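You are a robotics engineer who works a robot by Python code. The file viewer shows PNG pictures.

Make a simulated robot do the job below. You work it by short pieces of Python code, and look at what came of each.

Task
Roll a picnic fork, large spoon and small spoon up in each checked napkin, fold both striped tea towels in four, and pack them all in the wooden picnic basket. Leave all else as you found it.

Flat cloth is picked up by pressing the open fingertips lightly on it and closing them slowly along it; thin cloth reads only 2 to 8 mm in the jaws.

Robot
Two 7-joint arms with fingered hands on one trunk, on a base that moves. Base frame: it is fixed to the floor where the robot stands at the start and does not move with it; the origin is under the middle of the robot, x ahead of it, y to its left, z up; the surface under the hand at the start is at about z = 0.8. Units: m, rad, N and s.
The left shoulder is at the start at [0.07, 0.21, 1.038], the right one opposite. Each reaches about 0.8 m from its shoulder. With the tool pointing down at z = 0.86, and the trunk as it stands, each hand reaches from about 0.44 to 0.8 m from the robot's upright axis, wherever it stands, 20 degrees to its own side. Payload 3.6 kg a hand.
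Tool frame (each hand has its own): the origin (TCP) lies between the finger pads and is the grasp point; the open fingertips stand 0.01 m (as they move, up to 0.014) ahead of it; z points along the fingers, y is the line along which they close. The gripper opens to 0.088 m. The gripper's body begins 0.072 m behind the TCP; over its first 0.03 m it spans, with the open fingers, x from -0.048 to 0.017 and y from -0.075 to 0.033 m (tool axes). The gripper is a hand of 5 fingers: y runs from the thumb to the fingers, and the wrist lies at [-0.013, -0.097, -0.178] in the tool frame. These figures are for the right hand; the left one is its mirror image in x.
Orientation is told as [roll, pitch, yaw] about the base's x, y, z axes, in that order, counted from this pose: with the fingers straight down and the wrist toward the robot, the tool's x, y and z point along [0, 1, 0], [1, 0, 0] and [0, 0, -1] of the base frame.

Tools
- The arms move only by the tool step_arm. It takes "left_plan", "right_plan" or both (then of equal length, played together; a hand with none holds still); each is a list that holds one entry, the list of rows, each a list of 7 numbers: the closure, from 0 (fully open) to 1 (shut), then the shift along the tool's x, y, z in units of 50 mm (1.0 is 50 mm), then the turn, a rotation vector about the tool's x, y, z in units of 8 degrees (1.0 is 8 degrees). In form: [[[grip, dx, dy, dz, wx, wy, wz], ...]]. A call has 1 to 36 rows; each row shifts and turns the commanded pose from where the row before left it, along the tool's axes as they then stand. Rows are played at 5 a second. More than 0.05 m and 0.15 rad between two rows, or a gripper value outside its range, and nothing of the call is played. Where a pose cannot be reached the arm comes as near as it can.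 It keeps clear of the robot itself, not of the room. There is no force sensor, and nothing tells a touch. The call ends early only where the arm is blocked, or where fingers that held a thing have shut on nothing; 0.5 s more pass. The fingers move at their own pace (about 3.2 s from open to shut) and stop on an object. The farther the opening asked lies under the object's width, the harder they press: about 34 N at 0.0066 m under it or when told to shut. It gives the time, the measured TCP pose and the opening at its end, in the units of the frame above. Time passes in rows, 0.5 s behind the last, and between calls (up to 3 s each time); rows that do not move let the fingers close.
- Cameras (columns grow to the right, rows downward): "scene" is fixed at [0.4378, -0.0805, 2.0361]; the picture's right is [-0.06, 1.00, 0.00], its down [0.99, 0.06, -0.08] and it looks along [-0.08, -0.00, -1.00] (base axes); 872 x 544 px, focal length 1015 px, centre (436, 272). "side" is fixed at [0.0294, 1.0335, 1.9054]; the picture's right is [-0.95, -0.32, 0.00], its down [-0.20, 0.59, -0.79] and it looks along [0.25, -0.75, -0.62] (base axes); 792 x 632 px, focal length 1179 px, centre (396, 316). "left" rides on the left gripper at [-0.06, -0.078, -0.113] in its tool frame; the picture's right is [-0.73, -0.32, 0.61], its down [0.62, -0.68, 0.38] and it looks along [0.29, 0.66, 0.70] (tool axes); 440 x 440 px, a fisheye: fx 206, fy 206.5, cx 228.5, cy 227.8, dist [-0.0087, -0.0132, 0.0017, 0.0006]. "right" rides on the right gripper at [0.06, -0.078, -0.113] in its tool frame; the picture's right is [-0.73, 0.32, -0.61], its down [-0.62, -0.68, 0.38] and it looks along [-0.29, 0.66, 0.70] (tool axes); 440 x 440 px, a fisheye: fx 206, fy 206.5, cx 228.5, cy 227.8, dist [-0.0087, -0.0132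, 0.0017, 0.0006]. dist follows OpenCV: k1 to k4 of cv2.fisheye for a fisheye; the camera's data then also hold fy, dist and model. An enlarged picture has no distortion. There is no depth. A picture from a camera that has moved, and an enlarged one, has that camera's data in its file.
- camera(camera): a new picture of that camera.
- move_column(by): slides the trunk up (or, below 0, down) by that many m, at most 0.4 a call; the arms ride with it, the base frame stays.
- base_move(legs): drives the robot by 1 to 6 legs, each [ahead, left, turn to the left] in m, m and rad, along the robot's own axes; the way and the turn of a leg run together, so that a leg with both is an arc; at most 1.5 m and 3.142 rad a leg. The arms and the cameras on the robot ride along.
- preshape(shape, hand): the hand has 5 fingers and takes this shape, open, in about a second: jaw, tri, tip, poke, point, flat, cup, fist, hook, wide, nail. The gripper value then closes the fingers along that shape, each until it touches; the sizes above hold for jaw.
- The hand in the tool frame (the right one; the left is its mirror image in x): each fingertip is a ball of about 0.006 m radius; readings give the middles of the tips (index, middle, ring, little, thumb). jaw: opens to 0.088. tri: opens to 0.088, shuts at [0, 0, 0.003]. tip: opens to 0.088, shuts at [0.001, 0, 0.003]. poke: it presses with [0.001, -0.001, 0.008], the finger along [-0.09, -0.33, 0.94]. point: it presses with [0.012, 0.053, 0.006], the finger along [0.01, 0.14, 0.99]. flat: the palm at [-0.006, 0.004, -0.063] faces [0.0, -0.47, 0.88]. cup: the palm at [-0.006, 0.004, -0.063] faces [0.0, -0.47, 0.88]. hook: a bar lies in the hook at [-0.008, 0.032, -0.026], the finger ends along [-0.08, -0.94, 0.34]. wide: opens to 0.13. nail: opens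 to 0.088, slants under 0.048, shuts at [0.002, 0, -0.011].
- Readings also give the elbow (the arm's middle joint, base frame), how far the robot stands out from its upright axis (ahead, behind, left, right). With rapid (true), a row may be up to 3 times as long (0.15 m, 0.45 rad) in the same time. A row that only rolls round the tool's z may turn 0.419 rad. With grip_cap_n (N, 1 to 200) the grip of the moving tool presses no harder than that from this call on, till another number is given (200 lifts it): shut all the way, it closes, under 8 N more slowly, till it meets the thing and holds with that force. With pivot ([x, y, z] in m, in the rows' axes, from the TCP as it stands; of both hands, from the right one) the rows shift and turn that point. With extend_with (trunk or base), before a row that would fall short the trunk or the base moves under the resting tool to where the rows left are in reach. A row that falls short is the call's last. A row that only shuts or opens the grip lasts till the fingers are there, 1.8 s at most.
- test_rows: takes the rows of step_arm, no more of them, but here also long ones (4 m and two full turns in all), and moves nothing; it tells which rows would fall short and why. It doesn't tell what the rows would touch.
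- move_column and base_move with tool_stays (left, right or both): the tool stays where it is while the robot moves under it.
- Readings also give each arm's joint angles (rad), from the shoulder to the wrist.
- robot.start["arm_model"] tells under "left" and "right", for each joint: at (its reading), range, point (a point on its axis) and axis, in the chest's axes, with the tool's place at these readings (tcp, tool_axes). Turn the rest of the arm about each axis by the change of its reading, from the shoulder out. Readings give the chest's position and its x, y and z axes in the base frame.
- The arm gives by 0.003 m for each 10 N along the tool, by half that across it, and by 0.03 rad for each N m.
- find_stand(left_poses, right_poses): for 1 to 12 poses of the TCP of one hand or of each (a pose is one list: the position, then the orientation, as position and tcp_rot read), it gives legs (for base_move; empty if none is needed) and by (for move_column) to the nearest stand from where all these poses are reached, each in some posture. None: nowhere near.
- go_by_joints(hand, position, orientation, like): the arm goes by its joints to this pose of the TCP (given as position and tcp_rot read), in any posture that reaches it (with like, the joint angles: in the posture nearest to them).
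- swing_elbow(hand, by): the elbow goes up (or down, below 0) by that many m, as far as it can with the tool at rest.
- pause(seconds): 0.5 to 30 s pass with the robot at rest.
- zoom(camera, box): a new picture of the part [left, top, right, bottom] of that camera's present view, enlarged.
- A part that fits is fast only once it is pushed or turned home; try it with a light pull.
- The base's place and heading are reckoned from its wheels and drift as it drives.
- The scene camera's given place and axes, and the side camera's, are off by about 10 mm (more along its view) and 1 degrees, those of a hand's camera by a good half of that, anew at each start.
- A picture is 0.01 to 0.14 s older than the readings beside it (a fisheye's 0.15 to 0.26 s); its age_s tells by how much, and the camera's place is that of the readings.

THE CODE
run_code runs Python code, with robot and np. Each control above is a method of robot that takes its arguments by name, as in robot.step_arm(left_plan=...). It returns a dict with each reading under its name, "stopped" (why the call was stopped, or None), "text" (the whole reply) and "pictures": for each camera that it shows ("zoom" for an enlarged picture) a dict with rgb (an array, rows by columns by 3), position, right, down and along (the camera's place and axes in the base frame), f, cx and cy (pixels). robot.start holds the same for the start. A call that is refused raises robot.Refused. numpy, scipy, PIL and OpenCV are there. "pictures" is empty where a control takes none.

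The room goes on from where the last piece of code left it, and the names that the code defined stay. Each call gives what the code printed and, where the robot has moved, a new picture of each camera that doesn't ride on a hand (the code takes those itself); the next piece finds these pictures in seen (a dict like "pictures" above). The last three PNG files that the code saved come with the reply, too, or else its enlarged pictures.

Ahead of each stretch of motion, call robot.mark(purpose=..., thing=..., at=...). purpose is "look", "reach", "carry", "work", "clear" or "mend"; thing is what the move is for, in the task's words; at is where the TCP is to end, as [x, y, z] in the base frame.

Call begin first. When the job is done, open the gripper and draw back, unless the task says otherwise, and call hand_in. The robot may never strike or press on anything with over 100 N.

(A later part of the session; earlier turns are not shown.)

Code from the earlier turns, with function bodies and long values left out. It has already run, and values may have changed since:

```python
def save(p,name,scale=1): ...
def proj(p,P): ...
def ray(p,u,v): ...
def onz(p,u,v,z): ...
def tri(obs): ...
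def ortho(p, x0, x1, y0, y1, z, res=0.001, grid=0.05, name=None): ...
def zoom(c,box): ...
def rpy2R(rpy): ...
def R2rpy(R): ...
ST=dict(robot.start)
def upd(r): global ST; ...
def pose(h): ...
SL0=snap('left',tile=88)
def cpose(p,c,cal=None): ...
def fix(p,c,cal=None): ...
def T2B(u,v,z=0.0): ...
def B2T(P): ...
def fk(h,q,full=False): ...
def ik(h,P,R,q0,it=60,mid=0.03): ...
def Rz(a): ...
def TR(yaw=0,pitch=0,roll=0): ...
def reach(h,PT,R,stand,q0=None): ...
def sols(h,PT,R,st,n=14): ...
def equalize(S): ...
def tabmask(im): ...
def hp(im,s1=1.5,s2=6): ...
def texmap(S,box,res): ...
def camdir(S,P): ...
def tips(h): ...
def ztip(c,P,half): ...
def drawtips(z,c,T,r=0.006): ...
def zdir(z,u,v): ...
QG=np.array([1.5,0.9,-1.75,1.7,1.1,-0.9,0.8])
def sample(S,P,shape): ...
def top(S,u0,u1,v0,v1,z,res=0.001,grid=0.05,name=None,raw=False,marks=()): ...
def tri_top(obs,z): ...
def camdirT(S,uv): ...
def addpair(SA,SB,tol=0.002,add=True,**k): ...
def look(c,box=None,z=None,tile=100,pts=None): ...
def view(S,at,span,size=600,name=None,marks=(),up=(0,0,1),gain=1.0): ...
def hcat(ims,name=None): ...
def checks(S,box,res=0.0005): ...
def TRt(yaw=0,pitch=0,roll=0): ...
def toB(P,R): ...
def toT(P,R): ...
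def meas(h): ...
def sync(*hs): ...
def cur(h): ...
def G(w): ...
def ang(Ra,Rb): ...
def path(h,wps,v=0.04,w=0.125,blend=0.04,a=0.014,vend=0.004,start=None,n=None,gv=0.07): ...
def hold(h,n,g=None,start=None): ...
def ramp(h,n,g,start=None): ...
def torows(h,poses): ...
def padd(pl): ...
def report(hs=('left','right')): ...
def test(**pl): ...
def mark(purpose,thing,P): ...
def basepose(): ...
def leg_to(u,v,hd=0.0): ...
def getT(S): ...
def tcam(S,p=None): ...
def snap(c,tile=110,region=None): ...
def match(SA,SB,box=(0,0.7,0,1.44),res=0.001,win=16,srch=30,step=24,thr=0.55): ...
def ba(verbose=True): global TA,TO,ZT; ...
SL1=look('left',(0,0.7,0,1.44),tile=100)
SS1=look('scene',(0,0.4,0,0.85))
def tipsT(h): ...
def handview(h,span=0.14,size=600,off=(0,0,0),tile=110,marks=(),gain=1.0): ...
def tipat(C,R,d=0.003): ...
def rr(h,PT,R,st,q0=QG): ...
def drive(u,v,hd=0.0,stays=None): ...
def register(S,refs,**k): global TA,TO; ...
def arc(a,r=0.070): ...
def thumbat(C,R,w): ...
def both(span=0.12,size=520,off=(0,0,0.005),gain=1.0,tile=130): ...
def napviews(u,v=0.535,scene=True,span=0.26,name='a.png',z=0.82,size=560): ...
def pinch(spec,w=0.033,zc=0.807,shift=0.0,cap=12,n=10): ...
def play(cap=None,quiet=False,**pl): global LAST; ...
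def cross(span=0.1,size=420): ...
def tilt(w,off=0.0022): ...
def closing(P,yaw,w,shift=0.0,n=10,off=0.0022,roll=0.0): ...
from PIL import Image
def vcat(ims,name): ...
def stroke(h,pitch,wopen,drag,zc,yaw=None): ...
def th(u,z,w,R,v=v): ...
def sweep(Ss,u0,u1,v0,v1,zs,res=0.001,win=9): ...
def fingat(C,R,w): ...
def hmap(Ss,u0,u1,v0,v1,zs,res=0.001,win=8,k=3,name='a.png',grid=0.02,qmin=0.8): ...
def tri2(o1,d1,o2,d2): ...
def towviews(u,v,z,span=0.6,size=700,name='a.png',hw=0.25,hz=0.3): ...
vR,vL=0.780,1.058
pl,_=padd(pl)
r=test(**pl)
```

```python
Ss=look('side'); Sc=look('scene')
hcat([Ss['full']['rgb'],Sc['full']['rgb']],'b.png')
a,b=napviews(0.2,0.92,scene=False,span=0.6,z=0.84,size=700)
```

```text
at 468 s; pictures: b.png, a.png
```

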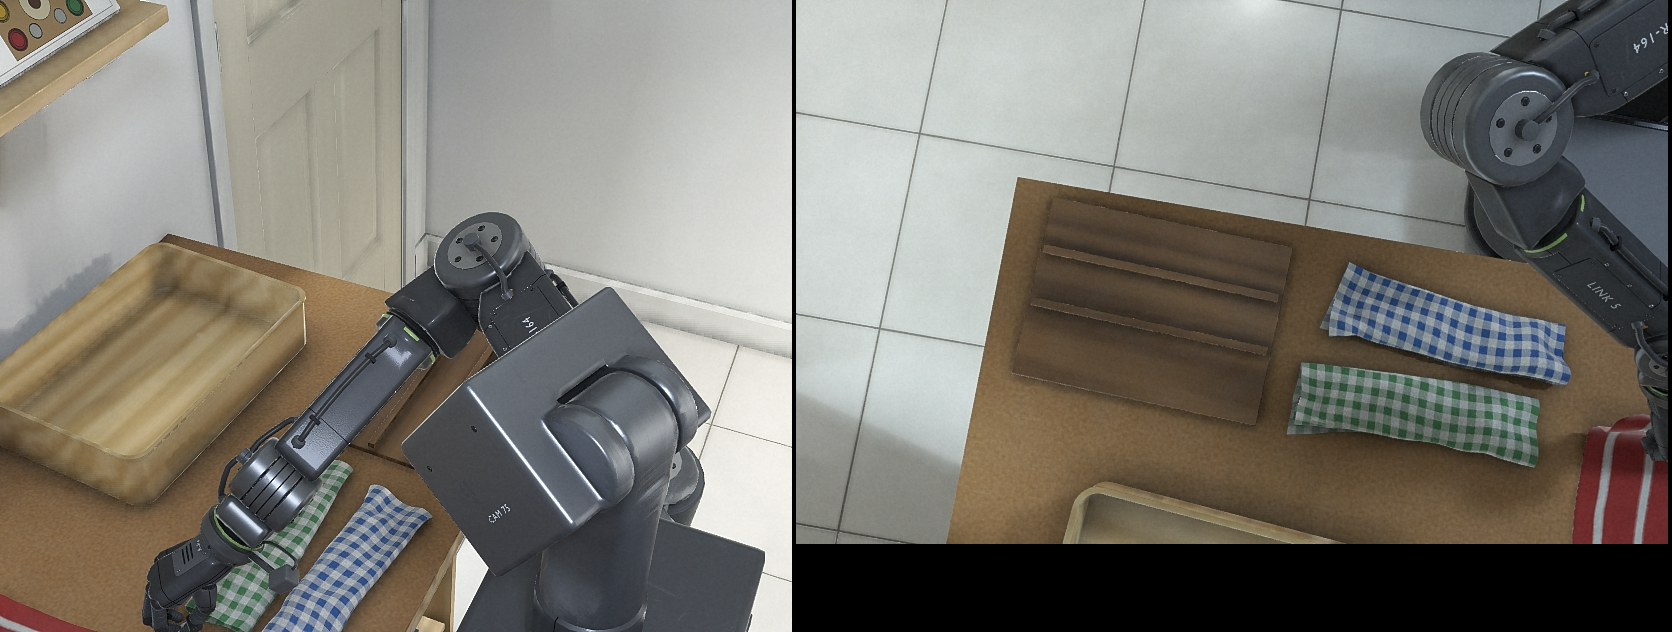

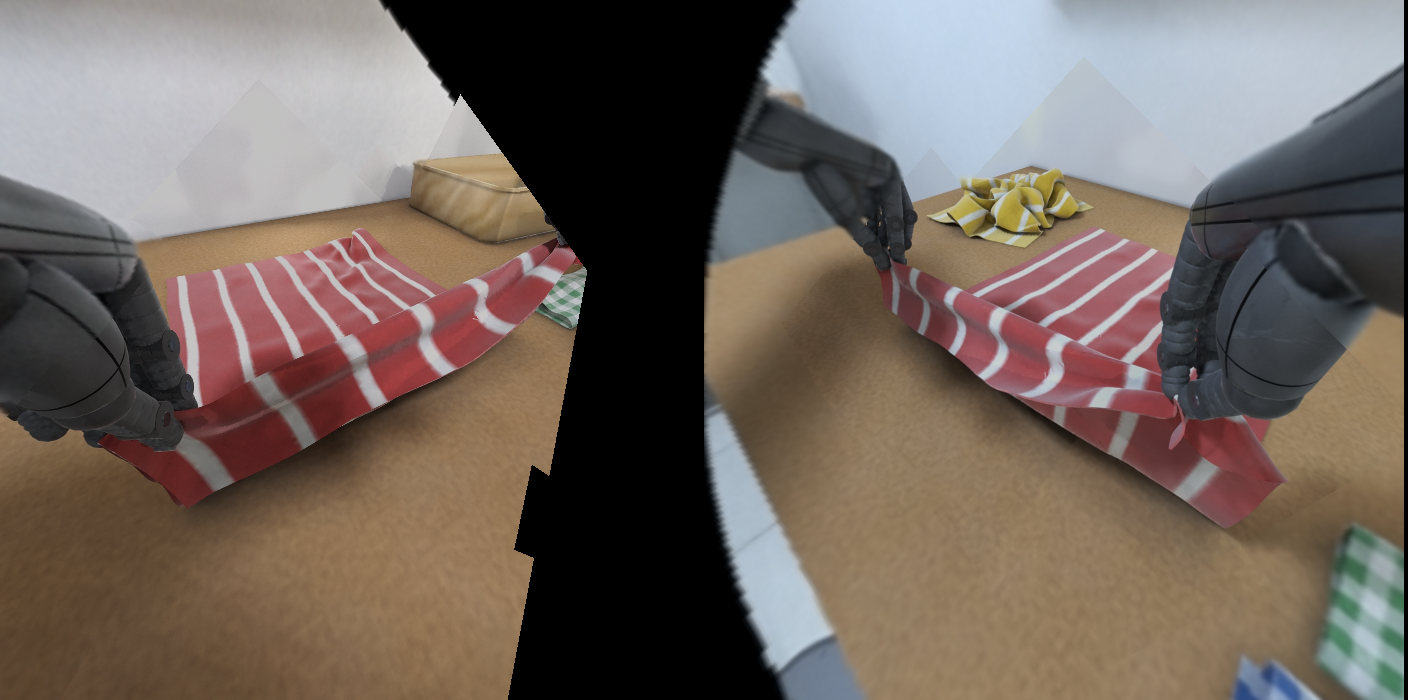

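```python
mark('carry','red striped tea towel',(0.075,0.92,0.91))
drive(-0.403,0.921,0.0)
Sl=look('left',(0.0,0.5,0.7,1.3),tile=130)
try:
    register(Sl,[SL1,SL0,SS1],srch=15)
except Exception as e: print('reg',e)
sync(); report(); print(basepose())
a,b=napviews(0.18,0.92,scene=False,span=0.6,z=0.84,size=700)
```

```text
drive None [-0.4052  0.922   0.0083] 469.9
left left 60 50 shift [0.0019 0.0019] sd [0.0007 0.0005] score 0.77
left left 78 65 shift [0.0003 0.0017] sd [0.0008 0.0005] score 0.74
left scene 6 6 shift [ 0.0013 -0.0002] sd [0.0003 0.0003] score 0.77
registered: shift [0.001  0.0017] turn 0.0011 n 121
left at [0.0814 1.0604 0.8922] rpy [  0.2  -2.9 -11.7] off(mm) [0. 0. 0.] ang 0.000 w 0.0 q [ 1.57  0.78 -2.18  2.08  0.41 -0.93  1.65]
right at [0.0785 0.7824 0.9283] rpy [ 0.2 -3.  40.5] off(mm) [0. 0. 0.] ang 0.000 w 0.0056 q [ 1.68  0.93 -2.17  2.06  0.77 -0.52  0.9 ]
[-0.4044  0.9228  0.0094]
at 470 s; pictures: scene, side, a.png
```

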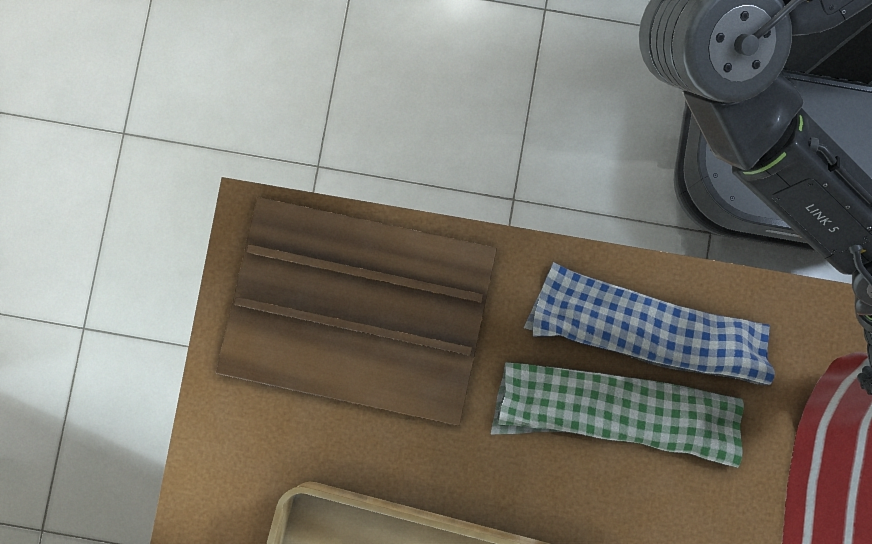

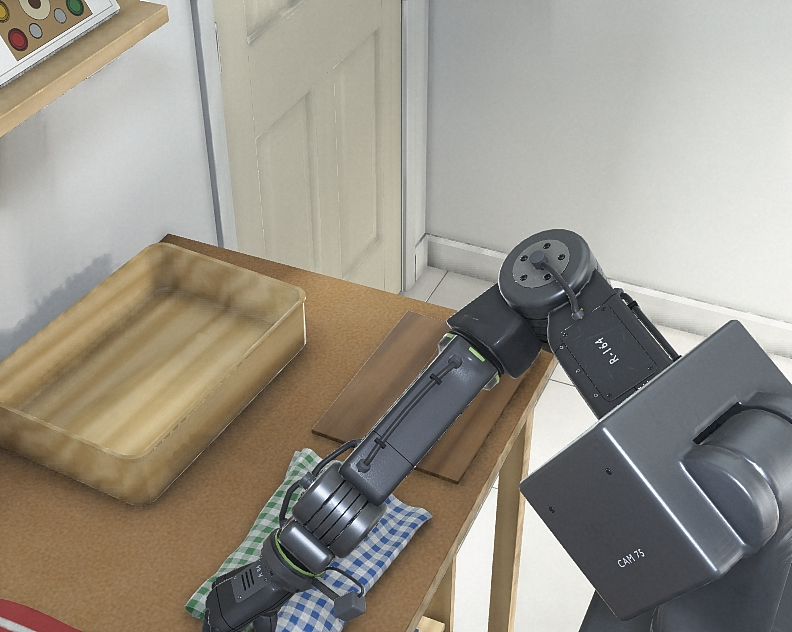

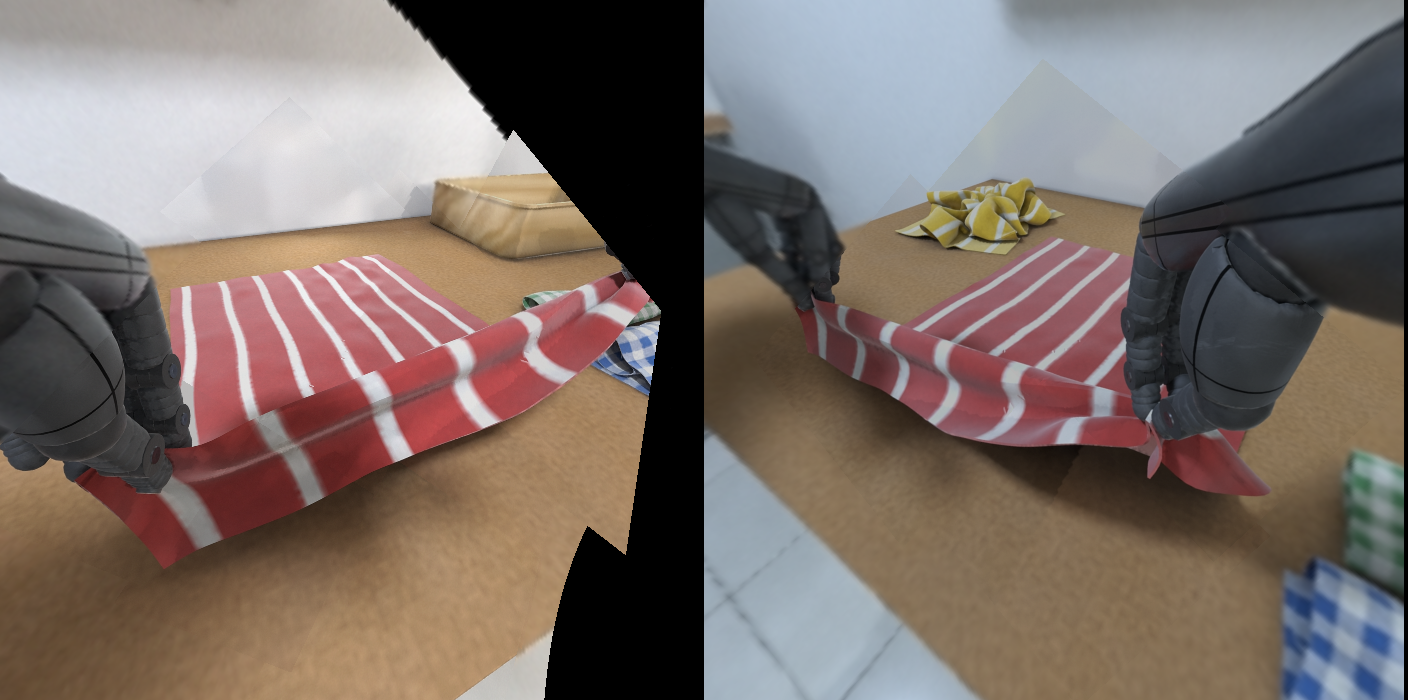

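```python
Sl=look('left',(0.0,0.52,0.68,1.15),tile=90); Sr=look('right',(0.0,0.52,0.68,1.15),tile=90)
hcat([top(Sl,-0.03,0.55,0.68,1.15,0.803,res=0.0008),top(Sr,-0.03,0.55,0.68,1.15,0.803,res=0.0008)],'a.png')
vl,_=handview('left',span=0.2,size=600); vr,_=handview('right',span=0.2,size=600)
hcat([vl,vr],'b.png')
```

```text
at 470 s; pictures: a.png, b.png
```

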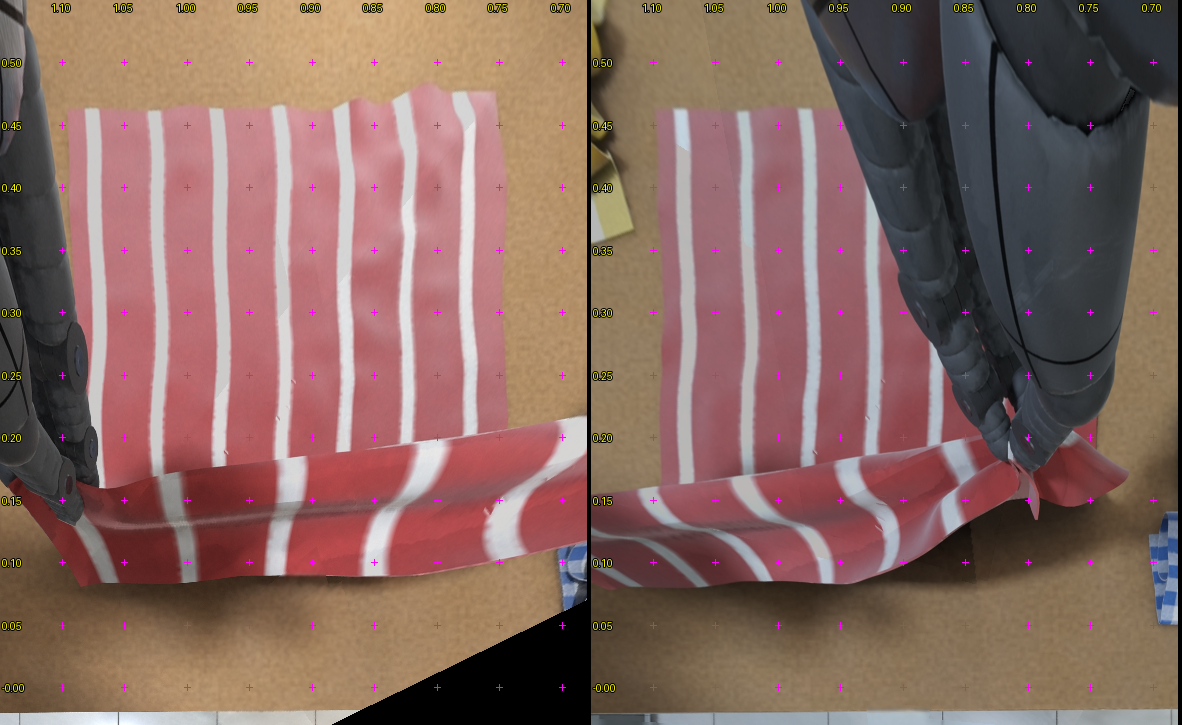

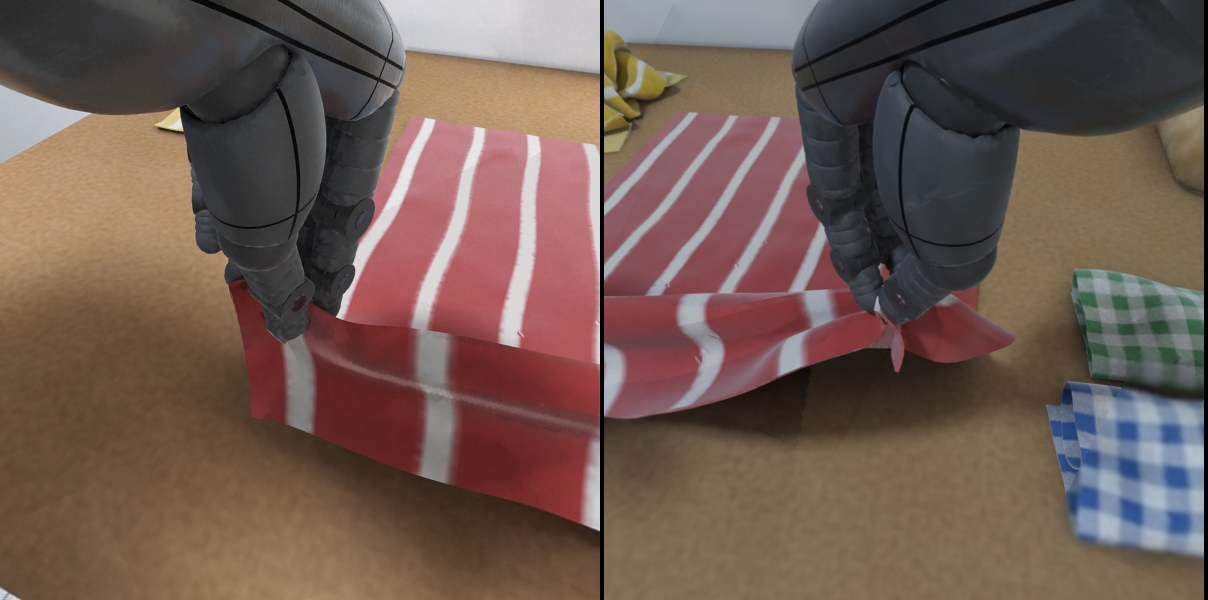

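```python
L1=[((0.054,1.063,0.853),TRt(-8,20),1.0,0.02),((0.060,1.063,0.822),TRt(-8,22),1.0,0.012)]
R1=[((0.022,0.786,0.865),TRt(58,8),1.0,0.025),((0.008,0.788,0.824),TRt(66,10),1.0,0.015)]
pr=path('right',R1,blend=0.02); pl_=path('left',L1,blend=0.015,n=len(pr))
pl_+= [(pl_[-1][0],pl_[-1][1],G(0.03))]; pr+=[(pr[-1][0],pr[-1][1],G(0.05))]
pl2=path('left',[((0.066,1.066,0.87),TRt(-8,12),G(0.045),0.02),((0.15,1.075,0.93),TRt(-4,0),G(0.075))],start=pl_[-1],blend=0.03)
pr2=path('right',[((0.02,0.788,0.875),TRt(62,6),G(0.06),0.02),((0.15,0.765,0.93),TRt(10,0),G(0.075))],start=pr[-1],blend=0.03)
print(len(pl_),len(pr),len(pl2),len(pr2))
r=test(left=pl_+pl2,right=pr+pr2)
Image.new('RGB',(8,8)).save('a.png')
```

```text
11 10 10 12
test n=22: every row is in reach
left fingertips at the last pose, as now bent (base frame): [[0.507, 0.692, 0.927], [0.509, 0.706, 0.926], [0.506, 0.721, 0.931], [0.509, 0.733, 0.941], [0.497, 0.699, 0.927]]
right fingertips at the last pose, as now bent (base frame): [[0.478, 0.397, 0.928], [0.478, 0.382, 0.929], [0.475, 0.368, 0.931], [0.477, 0.356, 0.941], [0.47, 0.391, 0.931]]
at 470 s; pictures: scene, side, a.png
```

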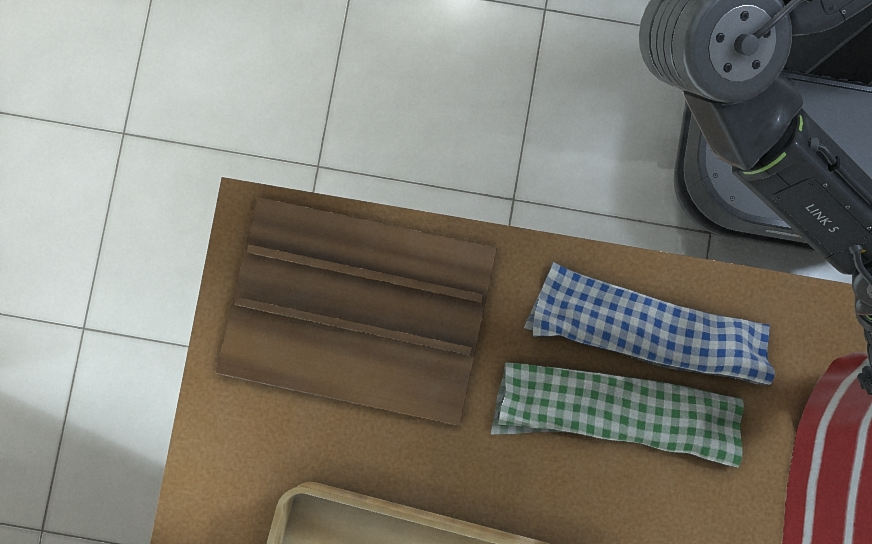

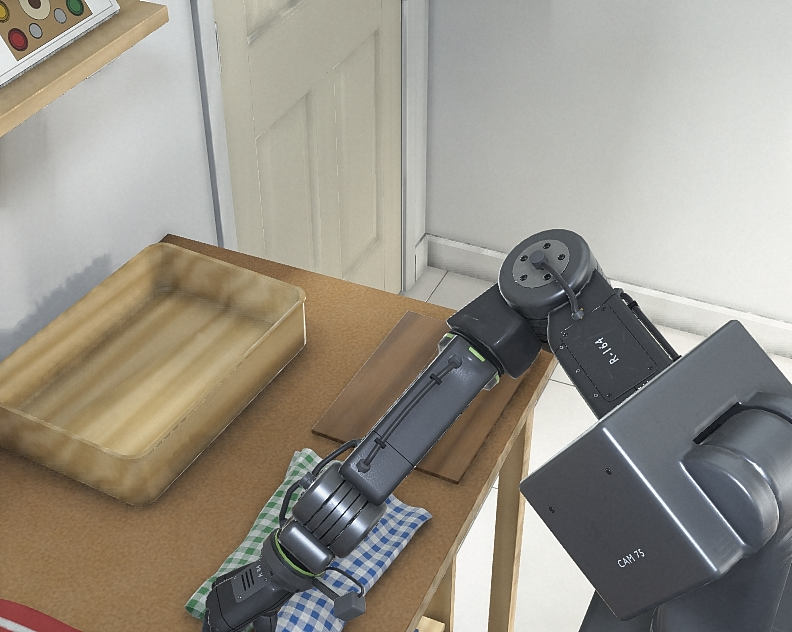

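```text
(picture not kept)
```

```python
mark('carry','red striped tea towel',(0.035,0.925,0.823))
play(left=pl_[:-1],right=pr[:-1])
Sl=look('left',(-0.04,0.52,0.68,1.15),tile=90); Sr=look('right',(-0.04,0.52,0.68,1.15),tile=90)
hcat([top(Sl,-0.06,0.52,0.68,1.15,0.803,res=0.0008),top(Sr,-0.06,0.52,0.68,1.15,0.803,res=0.0008)],'a.png')
vl,_=handview('left',span=0.2,size=600); vr,_=handview('right',span=0.2,size=600)
hcat([vl,vr],'b.png')
```

```text
left at [0.0588 1.0629 0.8229] rpy [ 0.1 21.6 -7.8] off(mm) [-1.2 -0.1  0.9] ang 0.008 w 0.0 q [ 1.49  0.61 -2.18  1.76  1.03 -0.85  1.3 ]
right at [0.0073 0.7882 0.8242] rpy [-0.1  9.7 66.1] off(mm) [-0.7  0.2  0.2] ang 0.006 w 0.0045 q [ 1.46  0.8  -2.19  1.93  1.06 -0.49  0.24]
at 473 s; pictures: scene, side, a.png, b.png
```

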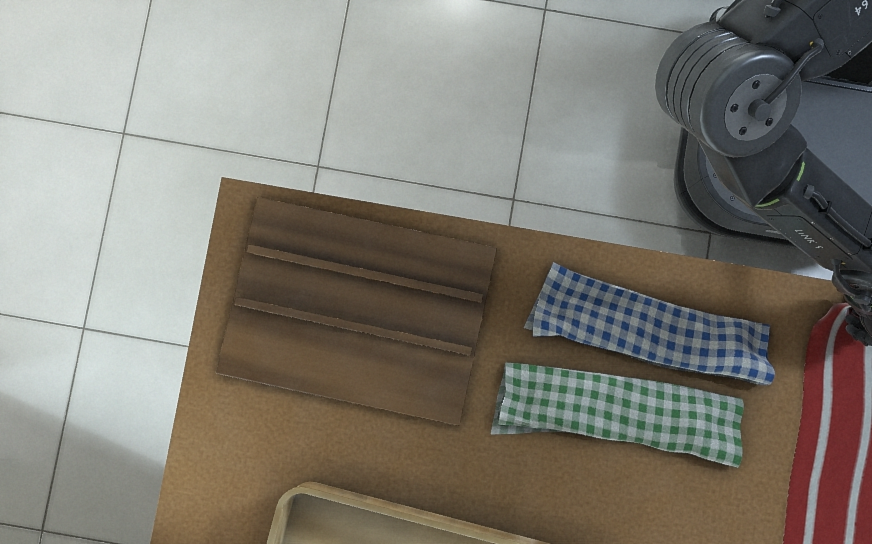

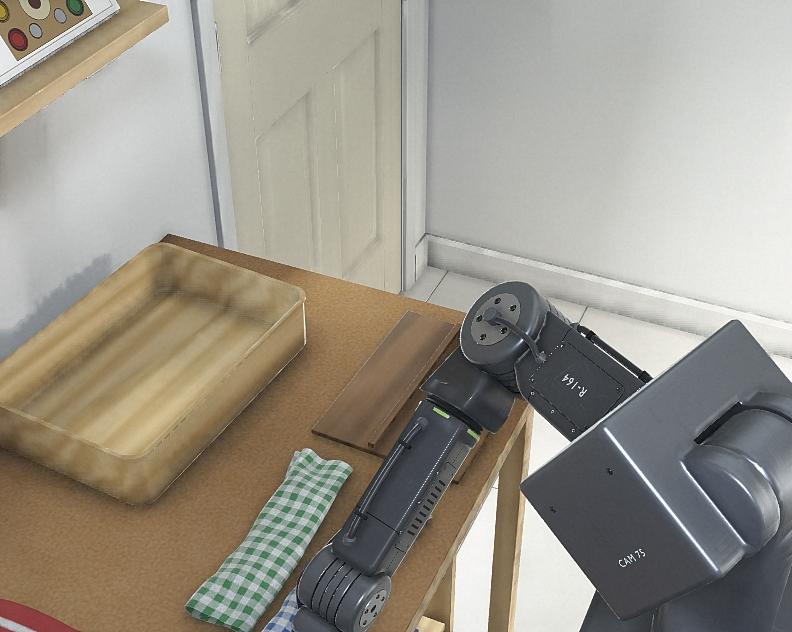

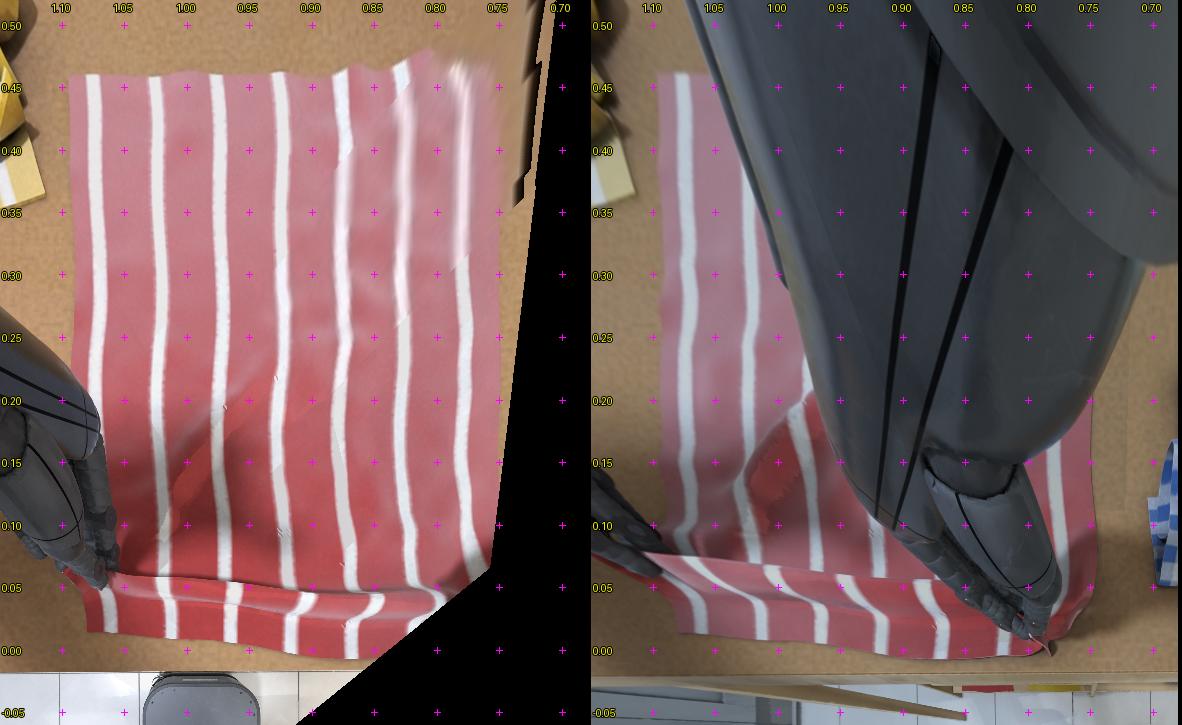

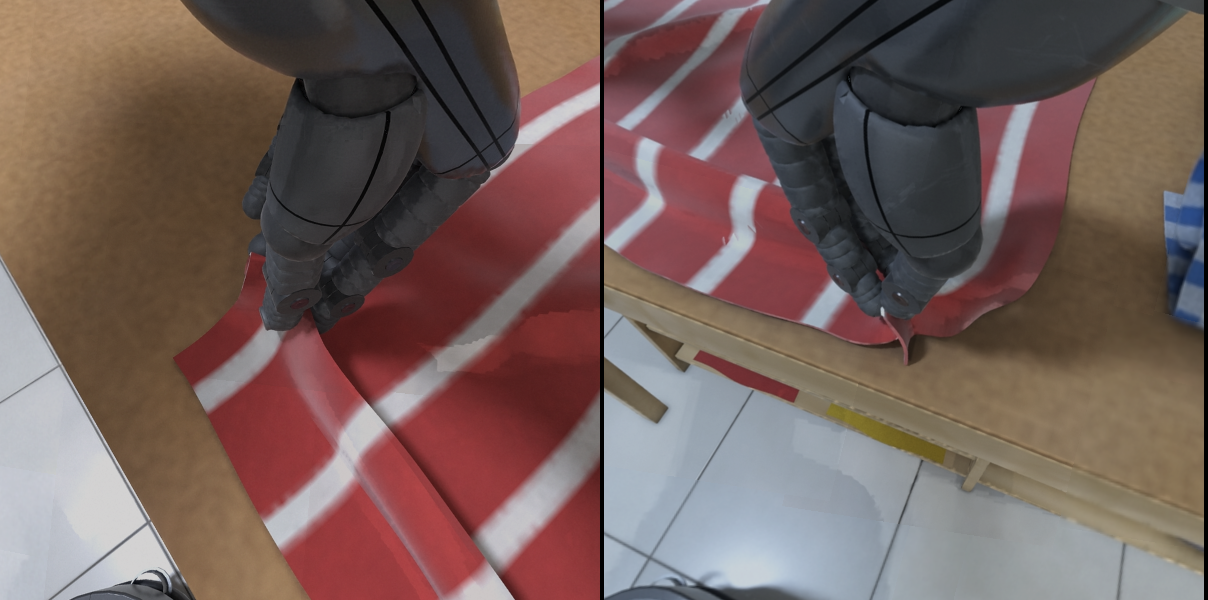

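```python
mark('clear','red striped tea towel',(0.15,0.92,0.93))
pl_=path('left',[((0.060,1.063,0.8105),TRt(-6,-3),G(0.008),0.008)],n=4)
pr=path('right',[((0.010,0.788,0.8105),TRt(76,-3),G(0.008),0.008)],n=4)
n=max(len(pl_),len(pr)); pl_+= [pl_[-1]]*(n-len(pl_)); pr+=[pr[-1]]*(n-len(pr))
for k in range(1,10):
    w=0.008+0.046*k/9
    pl_.append((np.array([0.060-0.023*k/9,1.063+0.002*k/9,0.8090]),TRt(-6,tilt(w,0.0015)),G(w)))
    pr.append((np.array([0.010,0.788,0.8090]),TRt(76,tilt(w,0.0015)),G(w)))
pl2=path('left',[((0.04,1.066,0.86),TRt(-6,0),G(0.058),0.025),((0.15,1.075,0.93),TRt(-4,0),G(0.075))],start=pl_[-1],blend=0.03)
pr2=path('right',[((0.016,0.788,0.865),TRt(70,0),G(0.058),0.025),((0.15,0.765,0.93),TRt(10,0),G(0.075))],start=pr[-1],blend=0.03)
pl2=path('left',[((0.04,1.066,0.86),TRt(-6,0),G(0.058),0.025),((0.15,1.075,0.93),TRt(-4,0),G(0.075))],start=pl_[-1],blend=0.03,n=len(pr2))
r=test(left=pl_+pl2,right=pr+pr2)
if 'every row' in r['text']:
    try: play(left=pl_+pl2,right=pr+pr2)
    except RuntimeError: pass
Sl=look('left',(-0.04,0.52,0.68,1.15),tile=90); Sr=look('right',(-0.04,0.52,0.68,1.15),tile=90)
hcat([top(Sl,-0.06,0.52,0.68,1.15,0.803,res=0.0008),top(Sr,-0.06,0.52,0.68,1.15,0.803,res=0.0008)],'a.png')
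```

```text
test n=40: every row is in reach
left fingertips at the last pose, as now bent (base frame): [[0.507, 0.691, 0.927], [0.51, 0.706, 0.926], [0.506, 0.721, 0.931], [0.509, 0.733, 0.941], [0.497, 0.699, 0.927]]
right fingertips at the last pose, as now bent (base frame): [[0.477, 0.396, 0.928], [0.477, 0.382, 0.929], [0.475, 0.368, 0.931], [0.477, 0.356, 0.941], [0.469, 0.39, 0.931]]
left at [0.1486 1.0756 0.9311] rpy [-0.1 -0.1 -4.1] off(mm) [-1.4  0.6  1.1] ang 0.003 w 0.0759 q [ 1.62  0.74 -2.05  1.86  0.75 -0.92  1.45]
right at [0.1493 0.7649 0.9309] rpy [ 0.2  0.1 10. ] off(mm) [-0.7 -0.1  0.9] ang 0.004 w 0.075 q [ 1.37  0.84 -1.72  1.86  0.75 -0.98  1.14]
at 482 s; pictures: scene, side, a.png
```

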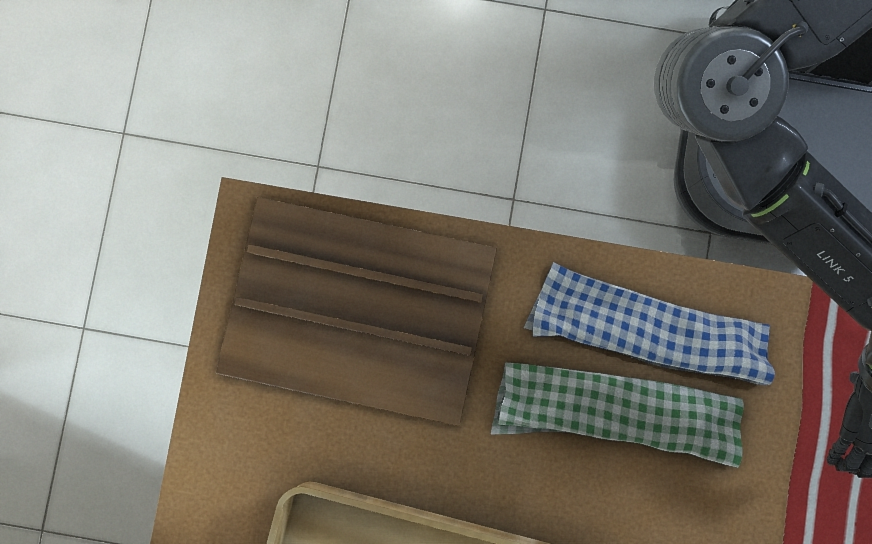

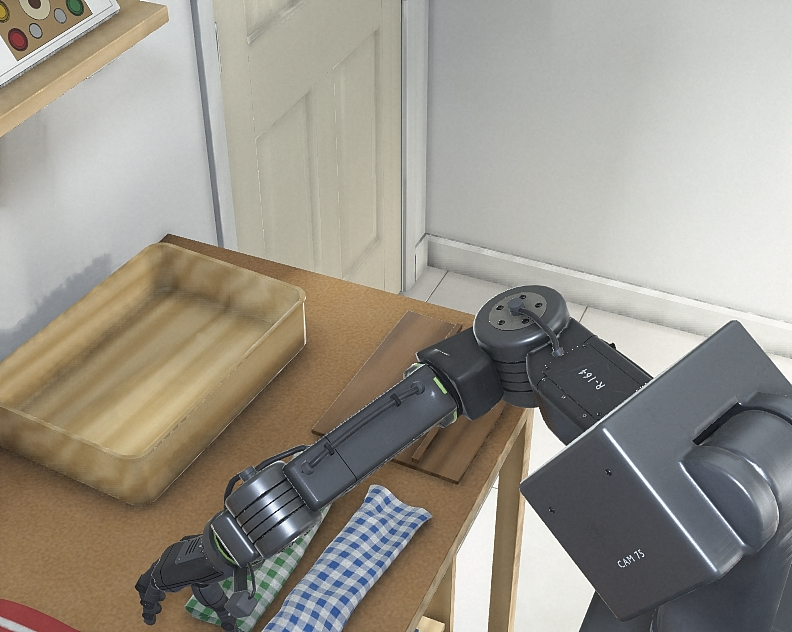

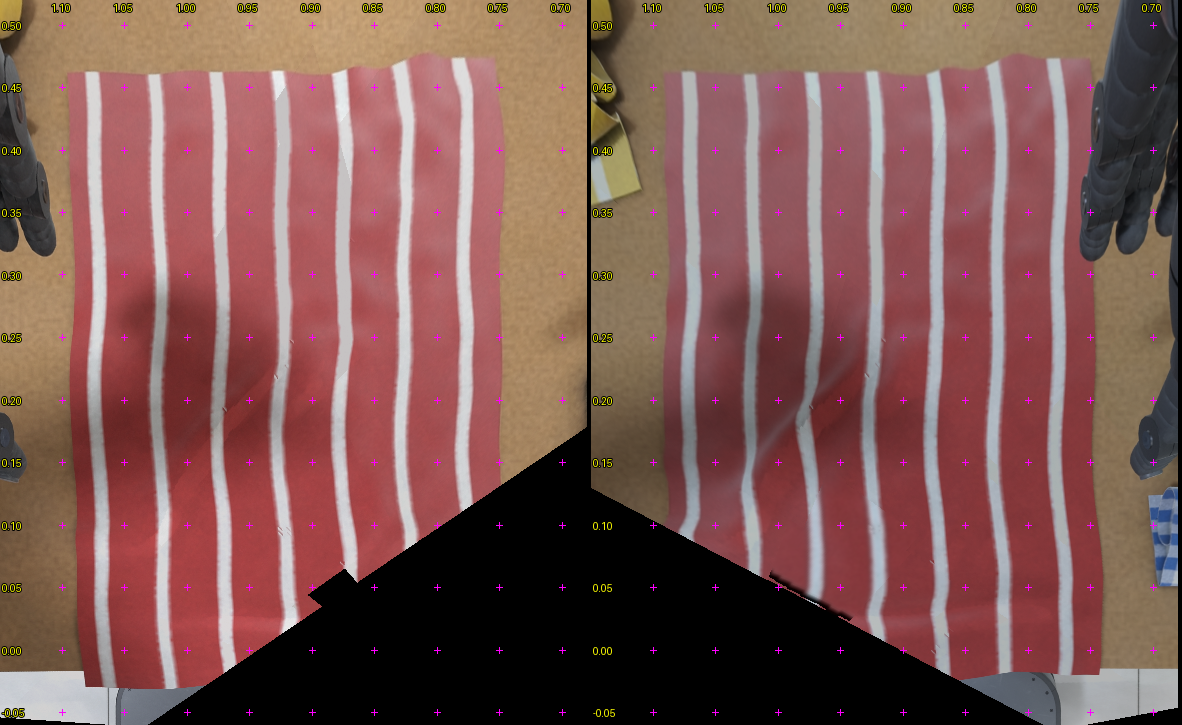

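```python
for h in ('left','right'):
    print(h,[np.round(j['range'],2).tolist() for j in robot.start['arm_model'][h]['joints']] if 'joints' in robot.start['arm_model'][h] else robot.start['arm_model'][h].keys())
print(QG)
bp=basepose()
for cz in (1.2375,1.16):
  st=(bp[0],bp[1],bp[2],cz)
  print('chest',cz)
  for nm,h,P,y,p in [('f1 pinch','left',(0.216,1.072,0.808),0,0),('f1 pinch','right',(0.225,0.767,0.808),0,0),
     ('f1 start','left',(0.199,1.125,1.03),45,-15),('f1 start','right',(0.415,0.909,1.03),45,-15),('f1 start','right',(0.415,0.909,1.03),45,-35),
     ('f1 end','left',(0.05,0.976,0.82),45,-20),('f1 end','right',(0.266,0.76,0.82),45,-20),
     ('f2 pinch','left',(0.28,0.99,0.808),-45,0),('f2 pinch','right',(0.153,0.863,0.808),-45,0),
     ('f2 end','left',(0.0,0.95,0.82),0,0),('f2 end','right',(0.0,0.77,0.82),0,0),
     ('f2 end','left',(0.06,0.95,0.82),0,-15),('f2 end','right',(0.06,0.77,0.82),0,-15)]:
    print(nm,h,P,y,p,rr(h,np.array(P),TRt(y,p),st))
Image.new('RGB',(8,8)).save('a.png')
```

```text
left dict_keys(['at', 'range', 'point', 'axis', 'slides', 'tcp', 'tool_axes'])
right dict_keys(['at', 'range', 'point', 'axis', 'slides', 'tcp', 'tool_axes'])
[ 1.5   0.9  -1.75  1.7   1.1  -0.9   0.8 ]
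chest 1.2375
f1 pinch left (0.216, 1.072, 0.808) 0 0 0.61
f1 pinch right (0.225, 0.767, 0.808) 0 0 0.63
f1 start left (0.199, 1.125, 1.03) 45 -15 0.05
f1 start right (0.415, 0.909, 1.03) 45 -15 -0.109
f1 start right (0.415, 0.909, 1.03) 45 -35 -0.084
f1 end left (0.05, 0.976, 0.82) 45 -20 -0.078
f1 end right (0.266, 0.76, 0.82) 45 -20 0.59
f2 pinch left (0.28, 0.99, 0.808) -45 0 -0.026
f2 pinch right (0.153, 0.863, 0.808) -45 0 0.09
f2 end left (0.0, 0.95, 0.82) 0 0 0.03
f2 end right (0.0, 0.77, 0.82) 0 0 0.19
f2 end left (0.06, 0.95, 0.82) 0 -15 0.06
f2 end right (0.06, 0.77, 0.82) 0 -15 0.26
chest 1.16
f1 pinch left (0.216, 1.072, 0.808) 0 0 0.47
f1 pinch right (0.225, 0.767, 0.808) 0 0 0.49
f1 start left (0.199, 1.125, 1.03) 45 -15 0.06
f1 start right (0.415, 0.909, 1.03) 45 -15 -0.095
f1 start right (0.415, 0.909, 1.03) 45 -35 -0.061
f1 end left (0.05, 0.976, 0.82) 45 -20 -0.017
f1 end right (0.266, 0.76, 0.82) 45 -20 0.9
f2 pinch left (0.28, 0.99, 0.808) -45 0 0.55
f2 pinch right (0.153, 0.863, 0.808) -45 0 0.1
f2 end left (0.0, 0.95, 0.82) 0 0 0.08
f2 end right (0.0, 0.77, 0.82) 0 0 0.1
f2 end left (0.06, 0.95, 0.82) 0 -15 -0.029
f2 end right (0.06, 0.77, 0.82) 0 -15 0.14
at 482 s; pictures: a.png
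```

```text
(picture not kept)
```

```python
def dirs(a): 
    a=np.radians(a); return np.array([np.cos(a),np.sin(a),0]),np.array([-np.sin(a),np.cos(a),0])
def f1poses(C,al):
    d,l=dirs(al); C=np.array([*C,0.0]); out=[]
    for h,s in (('left',1),('right',-1)):
        out+=[(h,C+d*0.11+l*s*0.153+[0,0,1.03],al,-20),(h,C-d*0.09+l*s*0.153+[0,0,0.82],al,-15)]
    return out
def f2poses(C,al):
    d,l=dirs(al); C=np.array([*C,0.0]); y=al-90 if al>=0 else al+90
    far,near=('left','right') if al>=0 else ('right','left')
    return [(far,C+d*0.08+[0,0,0.808],y,0),(near,C-d*0.095+[0,0,0.808],y,0),(far,C+d*0.08+[0,0,1.0],y,0),(near,C-d*0.095+[0,0,1.0],y,0)]
def marg(ps,st): return [rr(h,P,TRt(y,p),st) for h,P,y,p in ps]
for cz in (1.12,1.18):
  for al in (0,20,30):
    for cu in (0.17,0.2):
        print(cz,al,cu,marg(f1poses((cu,0.93),al),(bp[0],bp[1],bp[2],cz)))
for al in (0,20,30):
    best=[]
    for bv in (1.05,1.15,1.25,1.35):
        for hd in (-15,-30,-45,-60):
            for bu in (-0.32,-0.38):
                m=marg(f2poses((0.18,0.93),al),(bu,bv,np.radians(hd),1.15)); best.append((min(m),bu,bv,hd,m))
    best.sort(reverse=True); print(al); [print('  ',b) for b in best[:4]]
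Image.new('RGB',(8,8)).save('a.png')
```

```text
1.12 0 0.17 [np.float64(0.39), np.float64(0.15), np.float64(0.37), np.float64(0.11)]
1.12 0 0.2 [np.float64(0.44), np.float64(0.22), np.float64(0.42), np.float64(0.18)]
1.12 20 0.17 [np.float64(0.15), np.float64(-0.014), np.float64(0.65), np.float64(0.54)]
1.12 20 0.2 [np.float64(0.18), np.float64(-0.005), np.float64(0.69), np.float64(0.66)]
1.12 30 0.17 [np.float64(0.08), np.float64(0.01), np.float64(0.71), np.float64(0.72)]
1.12 30 0.2 [np.float64(0.1), np.float64(0.01), np.float64(0.62), np.float64(0.86)]
1.18 0 0.17 [np.float64(0.43), np.float64(0.23), np.float64(0.41), np.float64(0.19)]
1.18 0 0.2 [np.float64(0.49), np.float64(0.29), np.float64(0.47), np.float64(0.25)]
1.18 20 0.17 [np.float64(0.14), np.float64(-0.049), np.float64(0.74), np.float64(0.66)]
1.18 20 0.2 [np.float64(0.17), np.float64(-0.026), np.float64(0.78), np.float64(0.78)]
1.18 30 0.17 [np.float64(0.06), np.float64(-0.046), np.float64(0.8), np.float64(0.85)]
1.18 30 0.2 [np.float64(0.09), np.float64(-0.017), np.float64(0.64), np.float64(0.95)]
0
   (np.float64(0.07), -0.32, 1.25, -30, [np.float64(0.49), np.float64(0.07), np.float64(0.35), np.float64(0.09)])
   (np.float64(0.07), -0.32, 1.15, -15, [np.float64(0.39), np.float64(0.07), np.float64(0.32), np.float64(0.1)])
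   (np.float64(0.05), -0.32, 1.15, -30, [np.float64(0.64), np.float64(0.05), np.float64(0.39), np.float64(0.07)])
   (np.float64(0.04), -0.32, 1.25, -45, [np.float64(0.7), np.float64(0.04), np.float64(0.41), np.float64(0.06)])
20
   (np.float64(0.18), -0.32, 1.35, -45, [np.float64(0.73), np.float64(0.19), np.float64(0.44), np.float64(0.18)])
   (np.float64(0.15), -0.38, 1.35, -45, [np.float64(0.28), np.float64(0.22), np.float64(0.42), np.float64(0.15)])
   (np.float64(0.13), -0.32, 1.35, -60, [np.float64(0.76), np.float64(0.13), np.float64(0.41), np.float64(0.17)])
   (np.float64(0.13), -0.32, 1.25, -45, [np.float64(0.74), np.float64(0.13), np.float64(0.43), np.float64(0.17)])
30
   (np.float64(0.22), -0.32, 1.35, -45, [np.float64(0.67), np.float64(0.26), np.float64(0.41), np.float64(0.22)])
   (np.float64(0.21), -0.38, 1.35, -45, [np.float64(0.69), np.float64(0.33), np.float64(0.43), np.float64(0.21)])
   (np.float64(0.18), -0.32, 1.25, -45, [np.float64(0.66), np.float64(0.18), np.float64(0.39), np.float64(0.21)])
   (np.float64(0.18), -0.38, 1.25, -45, [np.float64(0.74), np.float64(0.2), np.float64(0.42), np.float64(0.18)])
at 482 s; pictures: a.png
```

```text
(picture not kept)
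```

```python
W=0.078
PL=np.array([0.2165,1.0725,0.8067]); PR=np.array([0.2255,0.767,0.8067]); YL,YR=1.5,1.5
def approach(h,P,yaw,w,n=None,hz=0.035,off=0.0014,via=()):
    R=TRt(yaw,tilt(w,off))
    return path(h,list(via)+[(P+[0,0,hz],R,G(w),0.035),(P+[0,0,0.008],R,G(w),0.015),(P,R,G(w),0.005)],blend=0.025,n=n)
def both(fl,fr):
    n=max(len(fl(None)),len(fr(None))); return fl(n),fr(n)
al,ar=both(lambda n:approach('left',PL,YL,W,n),lambda n:approach('right',PR,YR,W,n))
cl=closing(PL,YL,W,shift=-0.035,n=16,off=0.0014); cr=closing(PR,YR,W,shift=-0.035,n=16,off=0.0014)
r=test(left=al+cl,right=ar+cr)
if 'every row' in r['text']:
    mark('reach','red striped tea towel',(0.185,0.92,0.807))
    play(left=al,right=ar,cap=14)
    vl,_=handview('left',span=0.2,size=600); vr,_=handview('right',span=0.2,size=600)
    hcat([vl,vr],'a.png'); print(tipsT('left').round(4),tipsT('right').round(4))
```

```text
test n=27: every row is in reach
left fingertips at the last pose, as now bent (base frame): [[0.576, 0.682, 0.807], [0.577, 0.697, 0.808], [0.579, 0.711, 0.81], [0.578, 0.724, 0.824], [0.49, 0.695, 0.802]]
right fingertips at the last pose, as now bent (base frame): [[0.553, 0.388, 0.807], [0.552, 0.374, 0.808], [0.551, 0.36, 0.811], [0.546, 0.348, 0.824], [0.466, 0.39, 0.803]]
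left at [0.2155 1.0727 0.8104] rpy [-0.2 -0.8  1.7] off(mm) [-1.   0.2  3.7] ang 0.005 w 0.079 q [ 1.33  0.47 -2.04  1.29  0.66 -0.71  1.51]
right at [0.2251 0.7675 0.8102] rpy [ 0.1 -0.8  1.4] off(mm) [-0.4  0.5  3.5] ang 0.003 w 0.0795 q [ 1.14  0.52 -1.7   1.25  0.62 -0.76  1.2 ]
[[0.2603 1.069  0.8071]
 [0.2599 1.0827 0.8089]
 [0.2594 1.0981 0.8109]
 [0.2584 1.1099 0.8253]
 [0.1691 1.0715 0.8069]] [[0.2707 0.7733 0.8066]
 [0.2697 0.76   0.8075]
 [0.2707 0.7446 0.8116]
 [0.2697 0.7327 0.8243]
 [0.1793 0.7651 0.8074]]
at 484 s; pictures: scene, side, a.png
```

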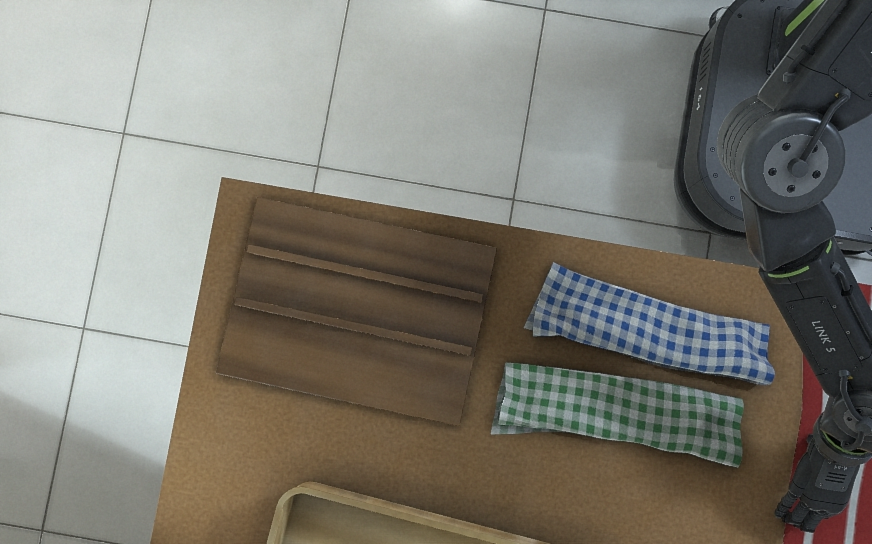

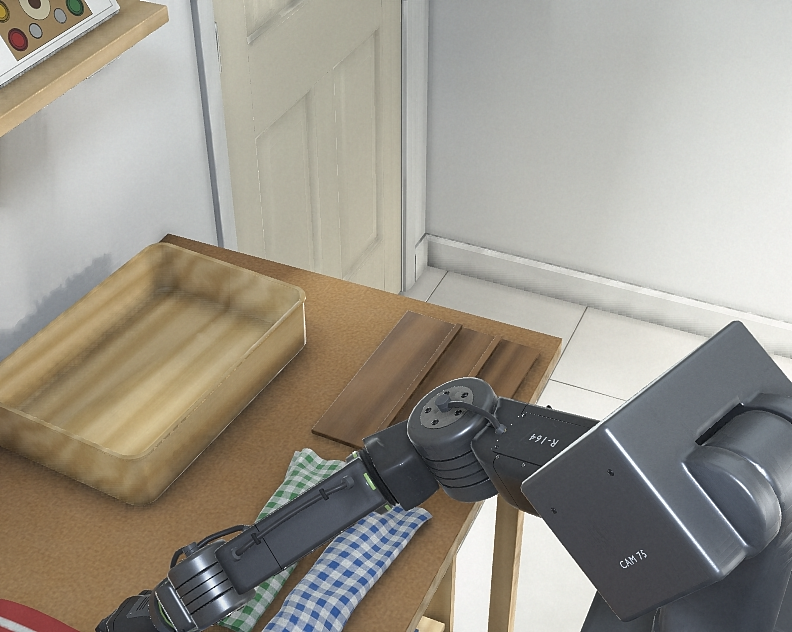

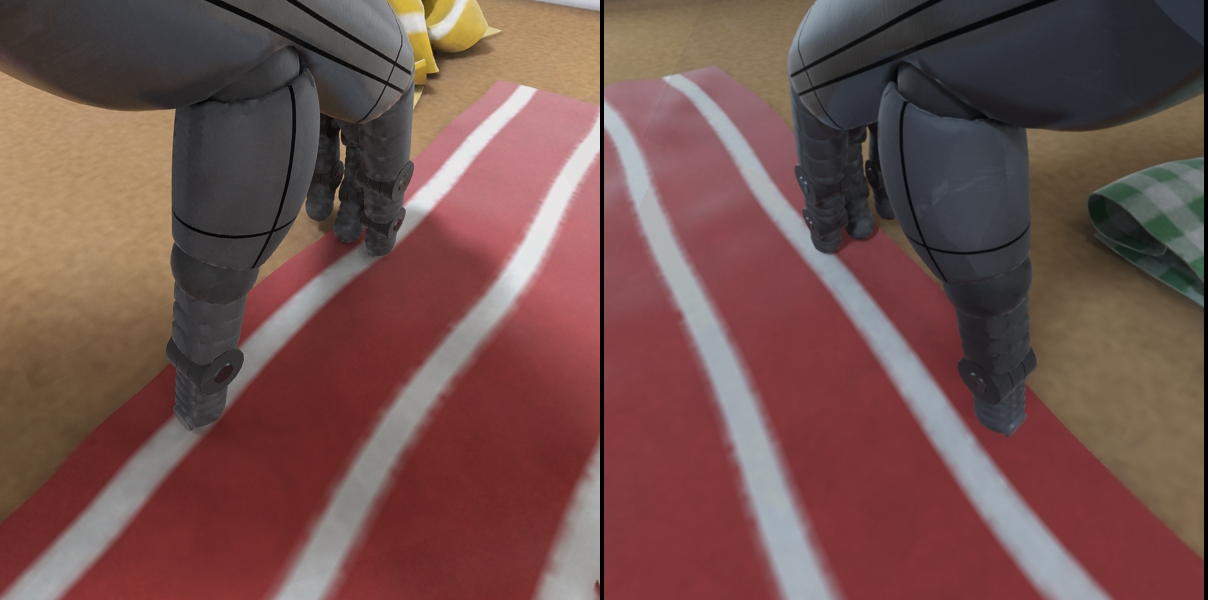

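```python
try: play(left=cl,right=cr,cap=14)
except RuntimeError: pass
vl,_=handview('left',span=0.2,size=600); vr,_=handview('right',span=0.2,size=600)
hcat([vl,vr],'a.png'); print(tipsT('left').round(4),tipsT('right').round(4))
Sl=look('left',(-0.04,0.52,0.68,1.15),tile=110); Sr=look('right',(-0.04,0.52,0.68,1.15),tile=110)
hcat([top(Sl,-0.06,0.52,0.68,1.15,0.803,res=0.001),top(Sr,-0.06,0.52,0.68,1.15,0.803,res=0.001)],'b.png')
print({k:v for k,v in ST.items() if 'stands' in k or 'out' in k})
```

```text
left at [0.181  1.0713 0.8104] rpy [ 0.  -4.1  1.6] off(mm) [-0.5 -0.3  3.7] ang 0.002 w 0.0137 q [ 1.31  0.56 -2.03  1.5   0.43 -0.82  1.69]
right at [0.1902 0.7663 0.809 ] rpy [ 0.2 -4.3  1.5] off(mm) [-0.3  0.2  2.3] ang 0.006 w 0.0098 q [ 1.09  0.62 -1.7   1.46  0.4  -0.82  1.39]
[[0.1956 1.0671 0.8086]
 [0.1945 1.0807 0.8076]
 [0.1893 1.0944 0.8107]
 [0.1892 1.1081 0.8207]
 [0.1792 1.069  0.811 ]] [[0.2014 0.7717 0.8072]
 [0.1994 0.7581 0.8077]
 [0.1976 0.743  0.8092]
 [0.199  0.7311 0.8193]
 [0.1897 0.7661 0.8102]]
{'stands out': [0.63, 0.27, 0.43, 0.44], "left joints allow a turn about the tool's z of": [1.92, -1.745], "right joints allow a turn about the tool's z of": [1.745, -0.698]}
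at 489 s; pictures: scene, side, a.png, b.png
```

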